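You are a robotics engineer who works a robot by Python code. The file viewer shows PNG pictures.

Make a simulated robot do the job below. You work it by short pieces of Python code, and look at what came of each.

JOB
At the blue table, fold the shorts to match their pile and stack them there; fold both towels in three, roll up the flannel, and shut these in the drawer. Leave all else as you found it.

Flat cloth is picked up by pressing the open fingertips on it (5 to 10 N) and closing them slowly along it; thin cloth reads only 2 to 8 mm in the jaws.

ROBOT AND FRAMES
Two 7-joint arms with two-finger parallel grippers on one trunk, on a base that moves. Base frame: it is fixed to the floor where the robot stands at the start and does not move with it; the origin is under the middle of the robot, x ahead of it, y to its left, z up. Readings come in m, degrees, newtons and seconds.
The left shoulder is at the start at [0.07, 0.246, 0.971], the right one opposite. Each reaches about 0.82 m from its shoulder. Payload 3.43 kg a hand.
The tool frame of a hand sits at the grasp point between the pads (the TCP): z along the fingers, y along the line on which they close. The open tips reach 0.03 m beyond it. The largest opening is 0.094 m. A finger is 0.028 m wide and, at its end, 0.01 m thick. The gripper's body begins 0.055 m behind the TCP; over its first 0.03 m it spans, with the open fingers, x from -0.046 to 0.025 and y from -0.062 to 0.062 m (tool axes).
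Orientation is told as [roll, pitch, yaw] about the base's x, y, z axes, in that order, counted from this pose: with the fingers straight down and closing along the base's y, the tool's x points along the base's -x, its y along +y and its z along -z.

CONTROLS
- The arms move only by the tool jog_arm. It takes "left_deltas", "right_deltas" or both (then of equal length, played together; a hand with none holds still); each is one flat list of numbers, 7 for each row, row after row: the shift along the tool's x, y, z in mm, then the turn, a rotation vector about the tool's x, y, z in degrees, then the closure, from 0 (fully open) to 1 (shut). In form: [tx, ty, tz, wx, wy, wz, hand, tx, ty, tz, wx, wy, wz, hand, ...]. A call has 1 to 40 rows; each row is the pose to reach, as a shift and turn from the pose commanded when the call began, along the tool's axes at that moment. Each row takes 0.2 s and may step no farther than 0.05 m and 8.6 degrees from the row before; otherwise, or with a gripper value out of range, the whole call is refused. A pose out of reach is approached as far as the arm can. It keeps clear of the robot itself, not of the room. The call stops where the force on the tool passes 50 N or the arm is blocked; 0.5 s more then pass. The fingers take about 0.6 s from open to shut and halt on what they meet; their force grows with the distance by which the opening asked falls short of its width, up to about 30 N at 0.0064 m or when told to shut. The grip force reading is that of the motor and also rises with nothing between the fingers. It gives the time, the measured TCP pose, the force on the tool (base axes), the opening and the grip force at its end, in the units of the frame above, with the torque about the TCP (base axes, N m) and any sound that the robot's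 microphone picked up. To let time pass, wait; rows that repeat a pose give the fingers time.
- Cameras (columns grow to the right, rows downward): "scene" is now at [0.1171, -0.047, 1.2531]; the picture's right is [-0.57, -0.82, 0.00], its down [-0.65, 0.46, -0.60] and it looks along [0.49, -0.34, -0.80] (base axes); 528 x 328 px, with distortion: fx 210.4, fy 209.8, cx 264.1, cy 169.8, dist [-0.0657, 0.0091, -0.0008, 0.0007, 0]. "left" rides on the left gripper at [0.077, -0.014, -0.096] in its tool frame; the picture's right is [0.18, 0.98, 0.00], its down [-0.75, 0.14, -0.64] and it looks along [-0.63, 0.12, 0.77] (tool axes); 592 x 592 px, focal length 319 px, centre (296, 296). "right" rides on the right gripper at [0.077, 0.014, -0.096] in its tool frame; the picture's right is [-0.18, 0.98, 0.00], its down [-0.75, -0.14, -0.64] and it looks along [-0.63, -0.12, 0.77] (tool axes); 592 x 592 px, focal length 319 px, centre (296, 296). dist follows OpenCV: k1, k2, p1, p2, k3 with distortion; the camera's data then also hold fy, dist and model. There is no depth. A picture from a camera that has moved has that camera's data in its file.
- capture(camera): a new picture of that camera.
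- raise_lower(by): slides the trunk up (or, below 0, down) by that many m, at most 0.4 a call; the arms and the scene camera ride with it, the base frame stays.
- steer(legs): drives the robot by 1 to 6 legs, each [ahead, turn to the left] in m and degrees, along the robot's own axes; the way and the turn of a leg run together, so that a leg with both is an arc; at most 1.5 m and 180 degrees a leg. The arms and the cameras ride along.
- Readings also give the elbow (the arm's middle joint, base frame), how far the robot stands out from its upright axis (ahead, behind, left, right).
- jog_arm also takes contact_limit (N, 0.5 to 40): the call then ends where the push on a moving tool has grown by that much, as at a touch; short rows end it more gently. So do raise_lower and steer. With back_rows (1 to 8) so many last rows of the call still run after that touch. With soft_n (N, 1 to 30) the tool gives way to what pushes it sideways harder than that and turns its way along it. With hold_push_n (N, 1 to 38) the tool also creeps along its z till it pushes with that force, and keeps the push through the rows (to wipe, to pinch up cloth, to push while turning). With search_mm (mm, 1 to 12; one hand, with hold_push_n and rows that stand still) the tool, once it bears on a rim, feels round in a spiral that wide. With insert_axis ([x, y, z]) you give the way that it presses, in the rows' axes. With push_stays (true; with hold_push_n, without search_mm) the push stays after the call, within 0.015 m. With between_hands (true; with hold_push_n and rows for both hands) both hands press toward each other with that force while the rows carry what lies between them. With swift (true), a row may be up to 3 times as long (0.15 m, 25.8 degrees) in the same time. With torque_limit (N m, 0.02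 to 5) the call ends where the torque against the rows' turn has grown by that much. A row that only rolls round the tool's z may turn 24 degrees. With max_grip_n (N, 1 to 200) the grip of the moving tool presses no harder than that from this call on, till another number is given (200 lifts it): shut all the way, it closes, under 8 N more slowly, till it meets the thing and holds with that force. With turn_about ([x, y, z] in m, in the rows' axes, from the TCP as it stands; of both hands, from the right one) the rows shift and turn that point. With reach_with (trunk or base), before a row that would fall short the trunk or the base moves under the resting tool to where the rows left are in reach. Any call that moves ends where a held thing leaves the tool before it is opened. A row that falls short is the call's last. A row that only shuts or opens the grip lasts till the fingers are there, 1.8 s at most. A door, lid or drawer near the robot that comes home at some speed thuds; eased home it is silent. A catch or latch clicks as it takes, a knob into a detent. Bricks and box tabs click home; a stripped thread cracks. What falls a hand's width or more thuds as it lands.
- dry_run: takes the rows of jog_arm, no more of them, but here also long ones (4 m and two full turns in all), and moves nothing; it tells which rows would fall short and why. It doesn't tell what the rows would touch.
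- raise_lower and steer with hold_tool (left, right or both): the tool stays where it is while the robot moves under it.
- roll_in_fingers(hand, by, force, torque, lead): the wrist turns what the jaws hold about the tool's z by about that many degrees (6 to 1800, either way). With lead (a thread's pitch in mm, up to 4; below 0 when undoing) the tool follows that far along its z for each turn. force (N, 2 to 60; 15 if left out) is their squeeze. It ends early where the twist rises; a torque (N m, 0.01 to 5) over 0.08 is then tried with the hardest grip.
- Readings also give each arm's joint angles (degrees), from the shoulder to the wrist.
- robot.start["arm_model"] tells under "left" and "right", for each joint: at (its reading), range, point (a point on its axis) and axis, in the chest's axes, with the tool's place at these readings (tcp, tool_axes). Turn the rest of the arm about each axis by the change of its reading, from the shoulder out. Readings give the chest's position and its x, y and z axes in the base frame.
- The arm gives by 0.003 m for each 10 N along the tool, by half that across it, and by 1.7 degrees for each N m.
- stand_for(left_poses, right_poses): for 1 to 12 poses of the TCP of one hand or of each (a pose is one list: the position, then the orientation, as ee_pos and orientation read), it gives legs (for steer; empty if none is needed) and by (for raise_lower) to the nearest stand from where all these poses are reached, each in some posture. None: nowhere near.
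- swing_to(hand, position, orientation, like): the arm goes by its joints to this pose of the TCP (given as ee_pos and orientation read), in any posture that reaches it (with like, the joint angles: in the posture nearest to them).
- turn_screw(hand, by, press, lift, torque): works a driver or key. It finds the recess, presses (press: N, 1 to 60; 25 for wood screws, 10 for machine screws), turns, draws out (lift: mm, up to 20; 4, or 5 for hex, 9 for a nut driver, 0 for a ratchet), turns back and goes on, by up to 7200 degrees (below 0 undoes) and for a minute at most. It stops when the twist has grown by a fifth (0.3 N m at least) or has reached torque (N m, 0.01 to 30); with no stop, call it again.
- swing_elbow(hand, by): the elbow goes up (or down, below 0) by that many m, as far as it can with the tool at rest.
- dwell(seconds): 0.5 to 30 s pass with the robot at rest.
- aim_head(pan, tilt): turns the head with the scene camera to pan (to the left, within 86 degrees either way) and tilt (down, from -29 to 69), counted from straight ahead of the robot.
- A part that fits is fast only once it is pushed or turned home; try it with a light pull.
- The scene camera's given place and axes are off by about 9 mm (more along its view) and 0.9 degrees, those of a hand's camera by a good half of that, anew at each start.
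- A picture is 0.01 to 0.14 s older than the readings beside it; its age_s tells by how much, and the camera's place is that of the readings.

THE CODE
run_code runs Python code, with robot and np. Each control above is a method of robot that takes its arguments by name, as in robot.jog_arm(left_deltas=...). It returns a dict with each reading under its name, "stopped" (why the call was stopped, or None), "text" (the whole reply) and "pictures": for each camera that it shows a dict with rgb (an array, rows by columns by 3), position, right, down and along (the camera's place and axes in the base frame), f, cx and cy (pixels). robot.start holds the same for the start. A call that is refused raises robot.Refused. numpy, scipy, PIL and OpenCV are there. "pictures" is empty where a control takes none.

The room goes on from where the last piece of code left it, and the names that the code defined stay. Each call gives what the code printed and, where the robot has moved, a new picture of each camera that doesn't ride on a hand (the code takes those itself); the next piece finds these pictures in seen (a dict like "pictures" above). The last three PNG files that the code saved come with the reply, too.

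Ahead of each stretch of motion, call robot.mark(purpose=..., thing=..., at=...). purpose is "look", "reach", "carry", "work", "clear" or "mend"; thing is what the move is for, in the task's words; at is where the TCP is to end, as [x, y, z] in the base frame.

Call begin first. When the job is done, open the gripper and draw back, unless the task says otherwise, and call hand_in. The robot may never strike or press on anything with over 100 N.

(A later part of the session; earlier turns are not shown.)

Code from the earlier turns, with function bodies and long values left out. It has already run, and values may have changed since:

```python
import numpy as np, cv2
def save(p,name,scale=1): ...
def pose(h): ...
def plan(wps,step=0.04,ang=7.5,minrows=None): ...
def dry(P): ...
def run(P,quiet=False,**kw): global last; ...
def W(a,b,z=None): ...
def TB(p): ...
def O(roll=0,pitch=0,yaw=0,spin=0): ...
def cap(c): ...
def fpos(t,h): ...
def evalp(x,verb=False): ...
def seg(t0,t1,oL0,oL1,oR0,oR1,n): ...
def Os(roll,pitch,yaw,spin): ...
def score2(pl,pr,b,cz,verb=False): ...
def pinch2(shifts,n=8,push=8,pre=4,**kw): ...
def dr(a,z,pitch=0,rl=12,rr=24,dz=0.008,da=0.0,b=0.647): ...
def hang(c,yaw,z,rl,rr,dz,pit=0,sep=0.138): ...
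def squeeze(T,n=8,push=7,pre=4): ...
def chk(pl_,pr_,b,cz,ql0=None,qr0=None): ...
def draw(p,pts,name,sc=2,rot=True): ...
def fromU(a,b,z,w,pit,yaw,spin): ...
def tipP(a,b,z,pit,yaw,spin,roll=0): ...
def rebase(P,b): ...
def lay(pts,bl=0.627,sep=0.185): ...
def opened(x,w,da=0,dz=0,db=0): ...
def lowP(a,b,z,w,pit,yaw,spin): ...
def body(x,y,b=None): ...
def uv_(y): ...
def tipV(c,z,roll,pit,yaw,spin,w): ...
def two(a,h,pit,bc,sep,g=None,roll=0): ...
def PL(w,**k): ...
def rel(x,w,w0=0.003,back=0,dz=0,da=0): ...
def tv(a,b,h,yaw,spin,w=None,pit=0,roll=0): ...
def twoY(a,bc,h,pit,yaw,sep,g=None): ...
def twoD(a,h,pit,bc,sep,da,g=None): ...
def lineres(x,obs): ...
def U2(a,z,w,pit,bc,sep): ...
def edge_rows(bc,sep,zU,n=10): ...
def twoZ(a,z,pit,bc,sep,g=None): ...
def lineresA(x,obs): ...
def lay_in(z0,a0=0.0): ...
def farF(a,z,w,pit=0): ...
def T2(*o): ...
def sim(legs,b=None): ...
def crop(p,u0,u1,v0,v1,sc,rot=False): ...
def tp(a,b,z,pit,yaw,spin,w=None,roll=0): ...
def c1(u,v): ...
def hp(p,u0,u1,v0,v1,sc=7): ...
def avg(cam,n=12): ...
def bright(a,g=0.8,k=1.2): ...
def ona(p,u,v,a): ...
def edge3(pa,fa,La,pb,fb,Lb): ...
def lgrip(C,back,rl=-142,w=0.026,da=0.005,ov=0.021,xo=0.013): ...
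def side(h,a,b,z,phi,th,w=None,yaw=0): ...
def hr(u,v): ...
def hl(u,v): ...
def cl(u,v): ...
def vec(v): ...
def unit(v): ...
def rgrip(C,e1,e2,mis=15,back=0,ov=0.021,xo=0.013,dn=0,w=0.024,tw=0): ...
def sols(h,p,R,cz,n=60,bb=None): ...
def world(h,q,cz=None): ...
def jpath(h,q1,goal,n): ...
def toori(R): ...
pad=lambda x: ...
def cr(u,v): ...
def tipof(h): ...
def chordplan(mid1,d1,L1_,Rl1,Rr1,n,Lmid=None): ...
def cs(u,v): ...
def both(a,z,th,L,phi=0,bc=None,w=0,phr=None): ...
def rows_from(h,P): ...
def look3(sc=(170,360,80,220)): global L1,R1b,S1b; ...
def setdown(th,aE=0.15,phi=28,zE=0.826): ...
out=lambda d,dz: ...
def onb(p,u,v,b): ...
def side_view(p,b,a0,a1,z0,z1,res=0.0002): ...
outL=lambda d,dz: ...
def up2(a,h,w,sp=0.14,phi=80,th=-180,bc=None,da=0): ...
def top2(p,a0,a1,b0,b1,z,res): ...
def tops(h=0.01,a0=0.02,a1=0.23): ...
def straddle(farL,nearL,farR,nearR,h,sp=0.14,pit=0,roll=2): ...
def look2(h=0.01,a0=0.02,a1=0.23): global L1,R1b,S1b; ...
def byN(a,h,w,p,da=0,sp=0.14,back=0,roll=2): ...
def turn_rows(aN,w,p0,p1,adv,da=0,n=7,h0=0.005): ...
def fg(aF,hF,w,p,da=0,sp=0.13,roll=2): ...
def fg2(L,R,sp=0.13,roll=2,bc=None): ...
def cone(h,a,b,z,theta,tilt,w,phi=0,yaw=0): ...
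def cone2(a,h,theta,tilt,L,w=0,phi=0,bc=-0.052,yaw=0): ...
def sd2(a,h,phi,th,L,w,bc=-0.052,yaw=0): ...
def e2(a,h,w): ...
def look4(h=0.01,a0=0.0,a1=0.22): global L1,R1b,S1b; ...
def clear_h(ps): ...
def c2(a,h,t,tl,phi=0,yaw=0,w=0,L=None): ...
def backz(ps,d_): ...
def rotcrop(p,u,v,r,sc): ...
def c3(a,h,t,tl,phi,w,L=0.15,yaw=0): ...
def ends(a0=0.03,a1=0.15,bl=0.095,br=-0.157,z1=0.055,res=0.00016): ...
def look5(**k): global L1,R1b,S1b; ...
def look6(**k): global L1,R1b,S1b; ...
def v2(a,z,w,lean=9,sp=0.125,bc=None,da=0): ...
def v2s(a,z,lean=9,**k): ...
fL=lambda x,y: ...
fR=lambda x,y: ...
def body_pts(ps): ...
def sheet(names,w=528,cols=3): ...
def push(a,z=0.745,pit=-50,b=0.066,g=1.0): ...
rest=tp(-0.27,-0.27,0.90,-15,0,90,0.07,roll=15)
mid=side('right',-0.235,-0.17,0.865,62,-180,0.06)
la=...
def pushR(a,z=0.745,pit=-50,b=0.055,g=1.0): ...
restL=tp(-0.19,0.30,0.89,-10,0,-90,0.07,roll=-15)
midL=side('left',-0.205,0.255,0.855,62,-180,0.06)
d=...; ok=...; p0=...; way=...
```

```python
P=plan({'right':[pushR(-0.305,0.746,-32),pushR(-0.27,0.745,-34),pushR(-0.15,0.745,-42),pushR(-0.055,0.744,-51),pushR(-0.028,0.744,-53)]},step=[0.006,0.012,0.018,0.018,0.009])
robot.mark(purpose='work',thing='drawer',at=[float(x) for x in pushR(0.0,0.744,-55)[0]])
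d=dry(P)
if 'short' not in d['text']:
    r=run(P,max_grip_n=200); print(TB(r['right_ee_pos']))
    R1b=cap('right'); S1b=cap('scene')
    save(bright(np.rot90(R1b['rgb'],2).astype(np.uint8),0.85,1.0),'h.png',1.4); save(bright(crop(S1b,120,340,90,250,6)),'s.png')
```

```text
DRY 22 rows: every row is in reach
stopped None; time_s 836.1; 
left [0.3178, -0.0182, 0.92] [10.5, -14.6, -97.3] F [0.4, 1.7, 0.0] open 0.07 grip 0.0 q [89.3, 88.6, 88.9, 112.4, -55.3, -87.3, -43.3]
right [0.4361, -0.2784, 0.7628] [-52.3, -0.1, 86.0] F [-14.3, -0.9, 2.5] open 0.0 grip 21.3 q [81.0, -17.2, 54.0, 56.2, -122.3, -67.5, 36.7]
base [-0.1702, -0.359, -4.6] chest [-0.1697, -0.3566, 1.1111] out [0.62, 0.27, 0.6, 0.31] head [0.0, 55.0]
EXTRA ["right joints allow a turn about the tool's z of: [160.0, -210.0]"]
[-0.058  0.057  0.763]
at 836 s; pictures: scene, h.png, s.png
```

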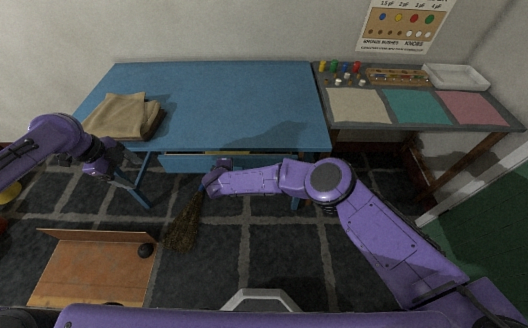

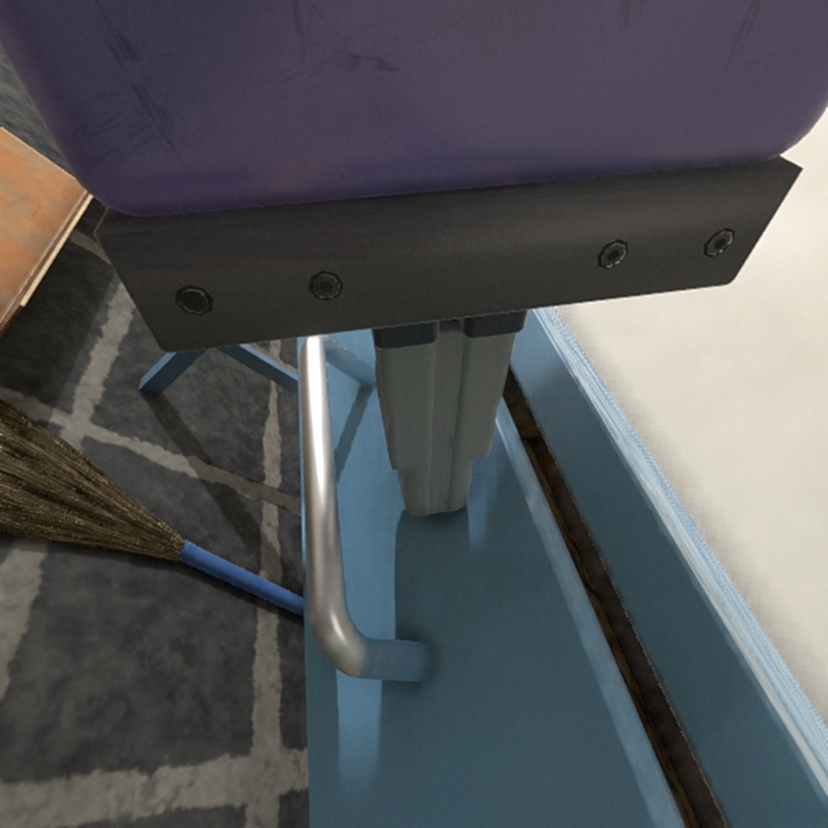

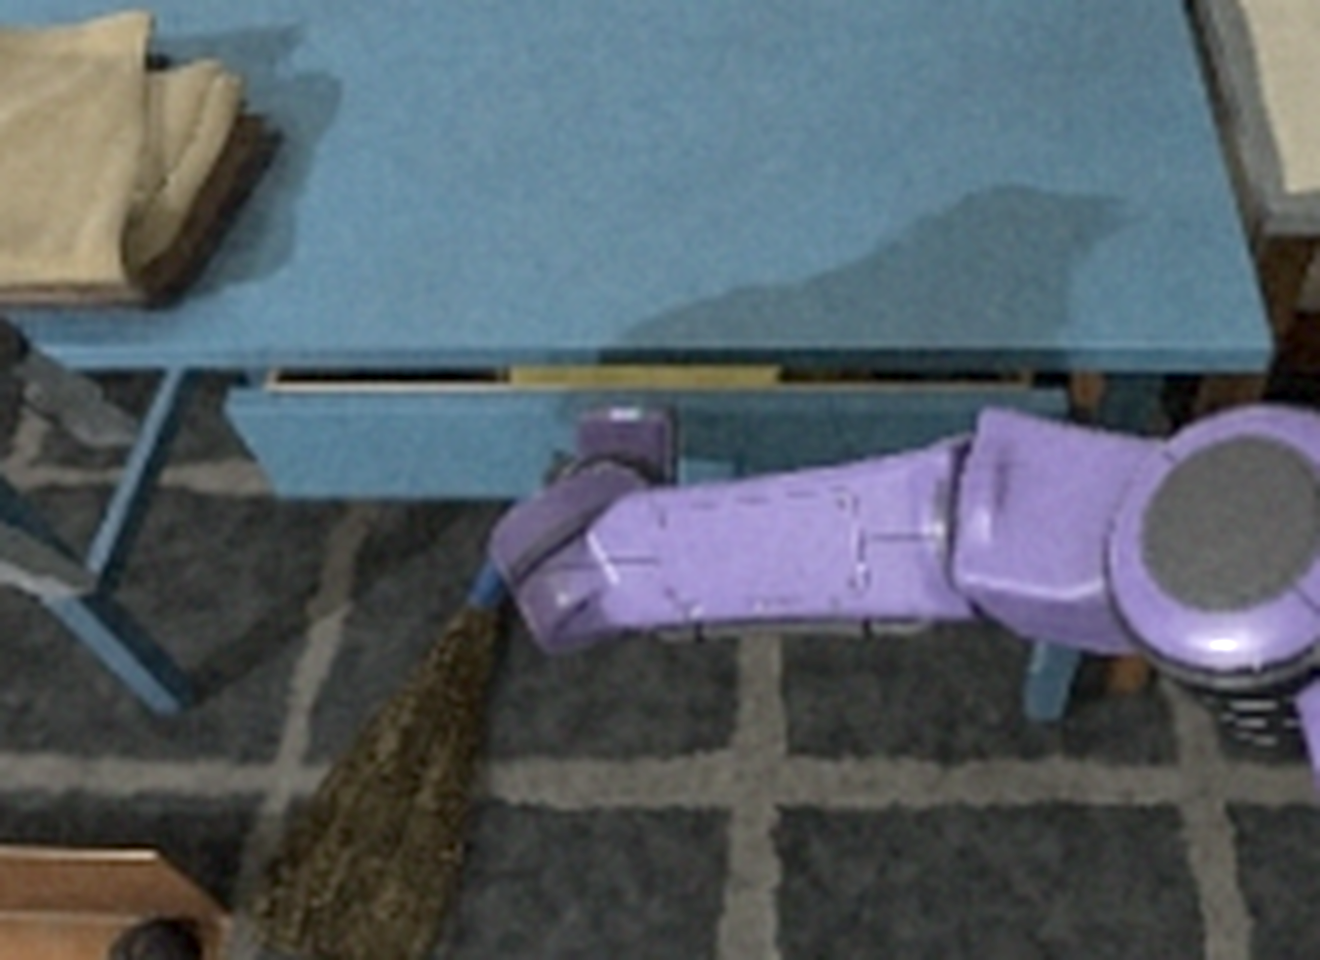

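```python
P=plan({'right':[pushR(0.014,0.744,-55)]},step=0.003); d=dry(P)
if 'short' not in d['text']:
    r=run(P,contact_limit=9); print(TB(r['right_ee_pos']+0.03*pose('right')[1][:,2])); print([l for l in r['text'].split('\n') if 'sound' in l.lower() or 'stop' in l.lower()])
    R1b=cap('right'); S1b=cap('scene')
    save(bright(np.rot90(R1b['rgb'],2).astype(np.uint8),0.85,1.0),'h.png',1.4); save(bright(crop(S1b,120,340,90,250,6)),'s.png')
```

```text
DRY 16 rows: every row is in reach
stopped stopped in row 15 (right hand): the force on the tool changed by as much as was asked; the commanded pose now lies on the row's line, as far along as the tool got; time_s 839.7; 
left [0.3183, -0.0192, 0.9202] [10.5, -14.6, -97.3] F [0.3, 2.1, 0.1] open 0.07 grip 0.0 q [89.5, 88.6, 89.1, 112.4, -54.9, -87.8, -43.1]
right [0.4717, -0.2809, 0.7618] [-54.3, -0.3, 86.0] F [-6.6, -3.2, 4.2] open 0.0 grip 21.6 q [77.8, -20.9, 52.5, 43.6, -123.4, -60.3, 30.0]
base [-0.1699, -0.359, -4.7] chest [-0.1695, -0.3573, 1.1085] out [0.66, 0.27, 0.6, 0.32] head [0.0, 55.0]
EXTRA ["right joints allow a turn about the tool's z of: [160.0, -50.0]", 'heard: thud']
[0.002 0.058 0.744]
["stopped in row 15 (right hand): the force on the tool changed by as much as was asked; the commanded pose now lies on the row's line, as far along as the tool got"]
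at 840 s; pictures: scene, h.png, s.png
```

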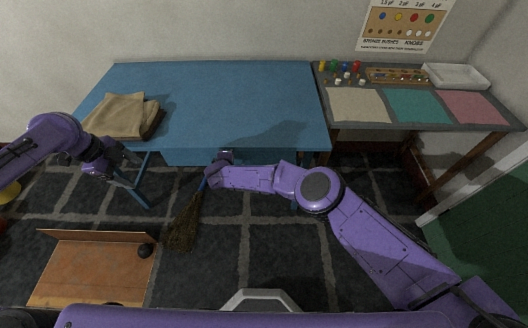

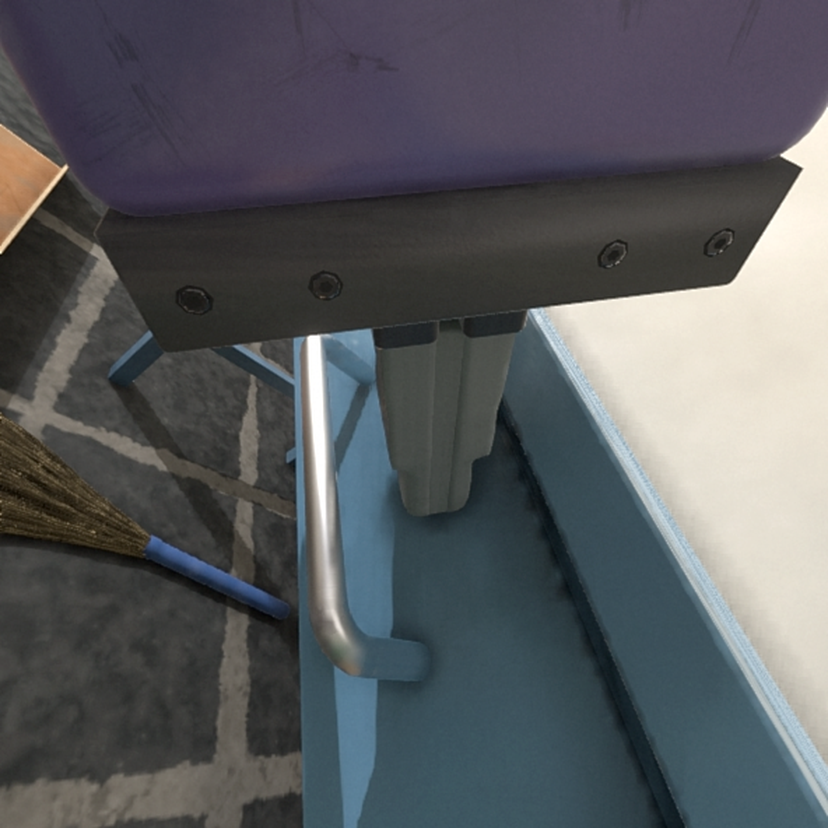

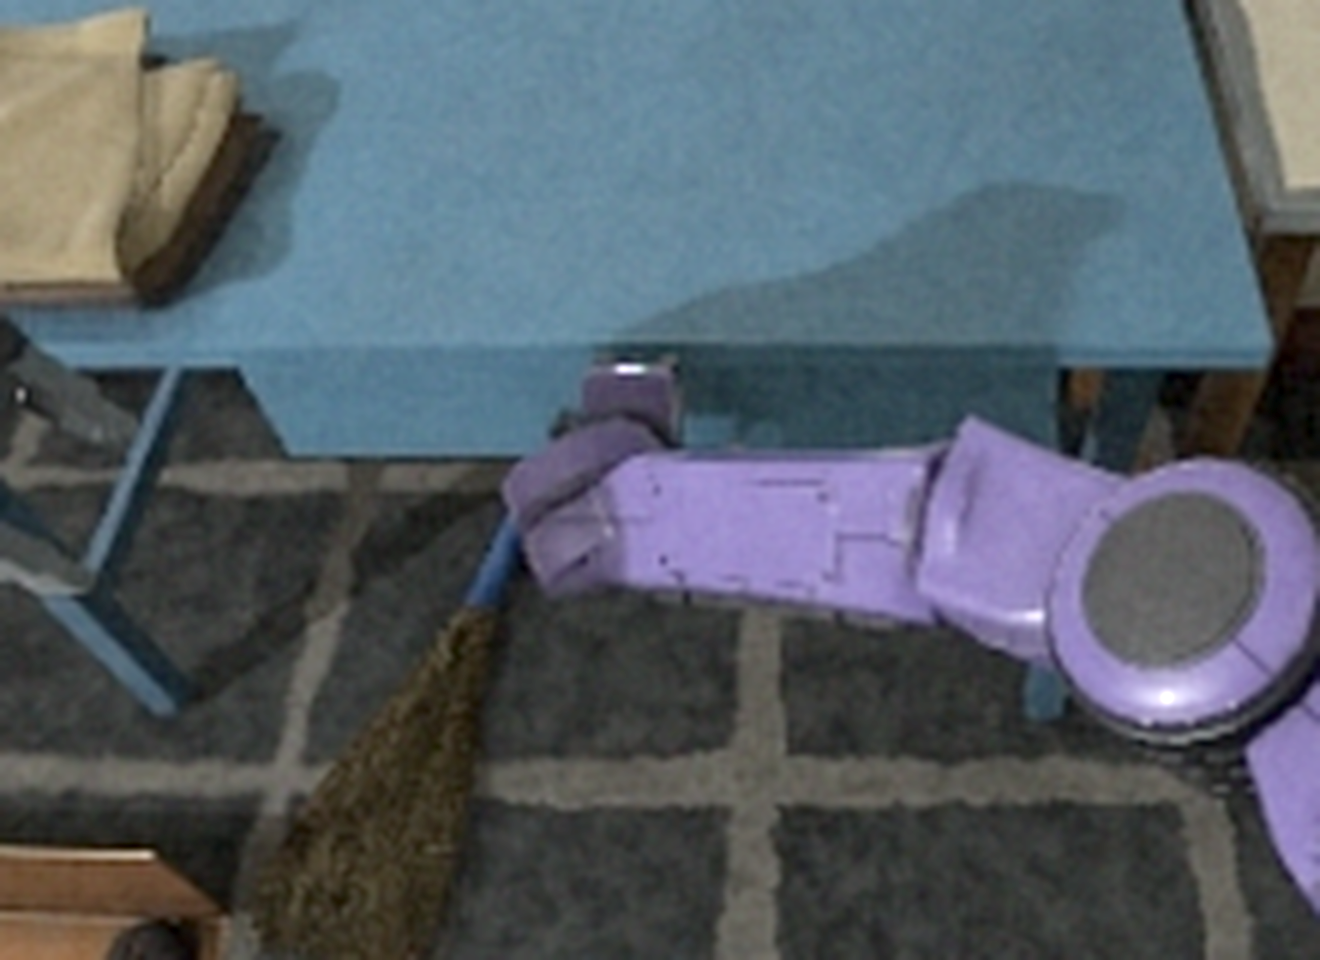

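```python
P=plan({'right':[pushR(-0.045,0.775,-53),pushR(-0.12,0.83,-38,-0.04,0.5),tp(-0.20,-0.20,0.89,-15,0,90,0.094,roll=10)]},step=[0.02,0.035,0.035]); d=dry(P)
if 'short' not in d['text']:
    robot.mark(purpose='clear',thing='drawer',at=[float(x) for x in P['right'][-1][0]])
    run(P)
R1b=cap('right'); S1b=cap('scene'); L1=cap('left')
save(bright(S1b['rgb'].astype(np.uint8),0.85,1.05),'s.png',3)
save(bright(np.hstack([np.rot90(L1['rgb'],2),np.rot90(R1b['rgb'],2)]).astype(np.uint8),0.85,1.0),'h.png',1.3)
save(bright(crop(S1b,60,190,75,160,9)),'t.png')
```

```text
DRY 13 rows: every row is in reach
stopped None; time_s 843.7; 
left [0.3193, -0.0185, 0.9192] [10.4, -14.6, -97.2] F [0.3, 1.6, 0.0] open 0.07 grip 0.0 q [89.4, 88.6, 89.4, 112.4, -54.8, -87.9, -43.0]
right [0.2695, -0.5298, 0.9165] [-15.3, -9.6, 88.1] F [0.1, -0.6, -0.6] open 0.0938 grip 0.1 q [113.3, 52.8, 63.8, 125.5, -74.0, -72.5, 1.2]
base [-0.1702, -0.359, -4.6] chest [-0.1679, -0.3569, 1.1076] out [0.51, 0.27, 0.6, 0.53] head [0.0, 55.0]
EXTRA ["right joints allow a turn about the tool's z of: [290.0, -170.0]"]
at 844 s; pictures: scene, s.png, h.png, t.png
```

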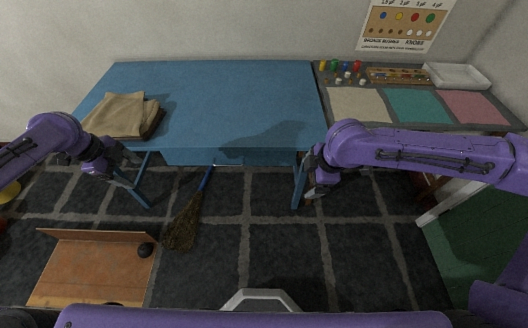

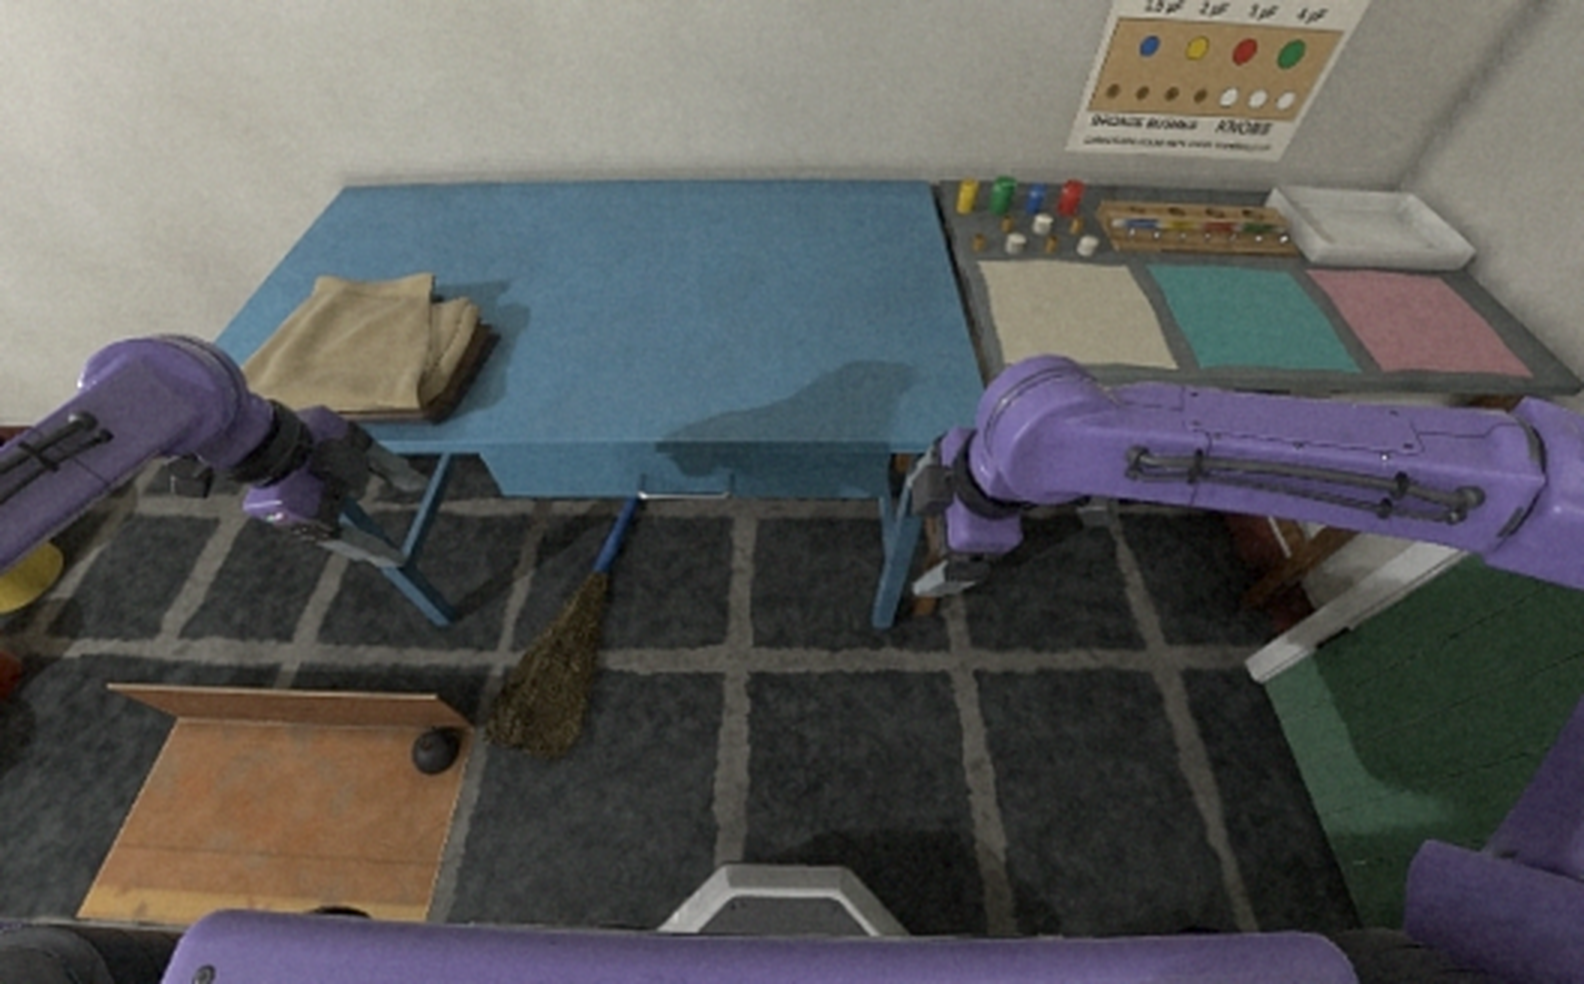

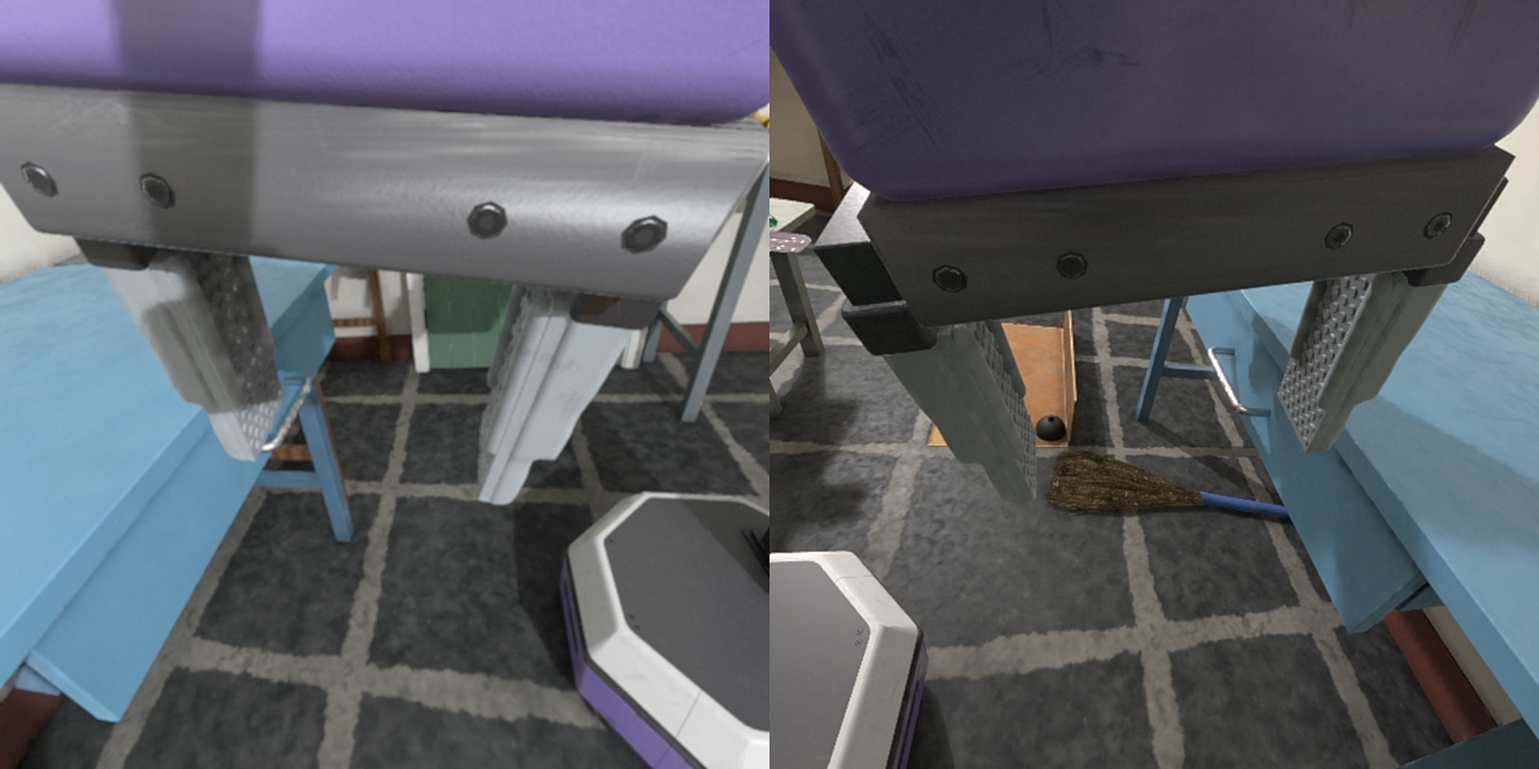

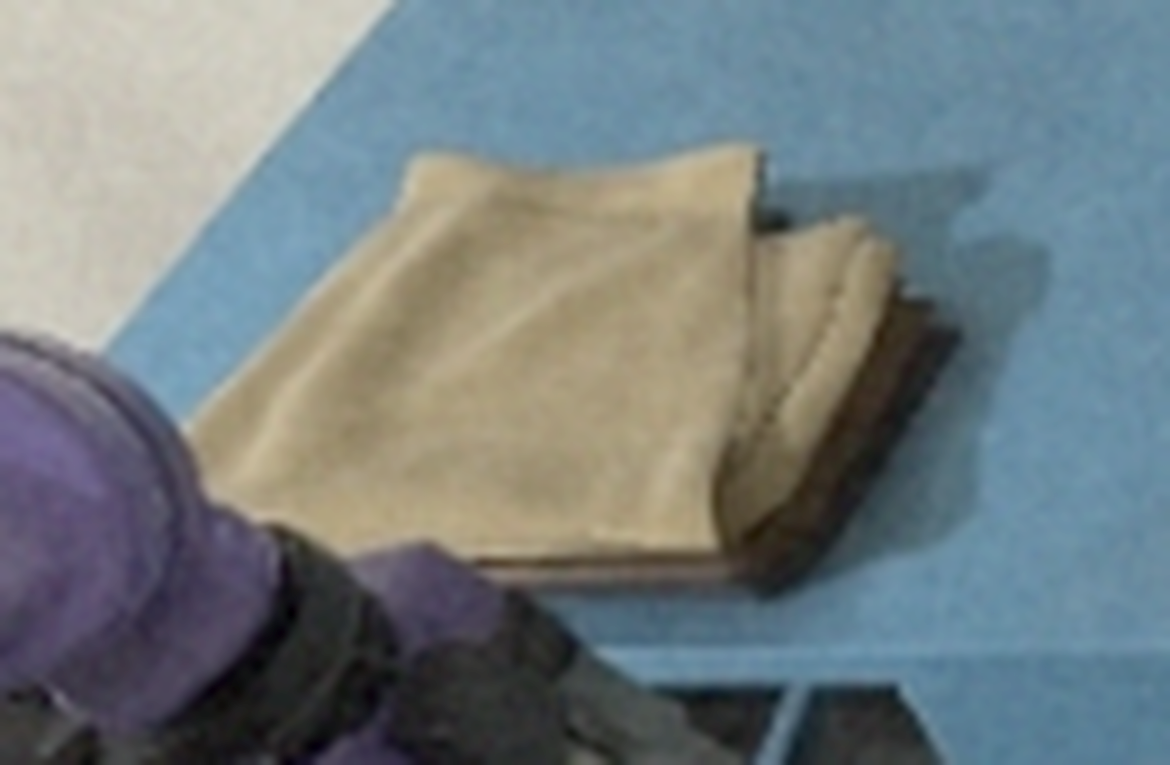

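Request:
hand_in()

```text
Handed in.
```

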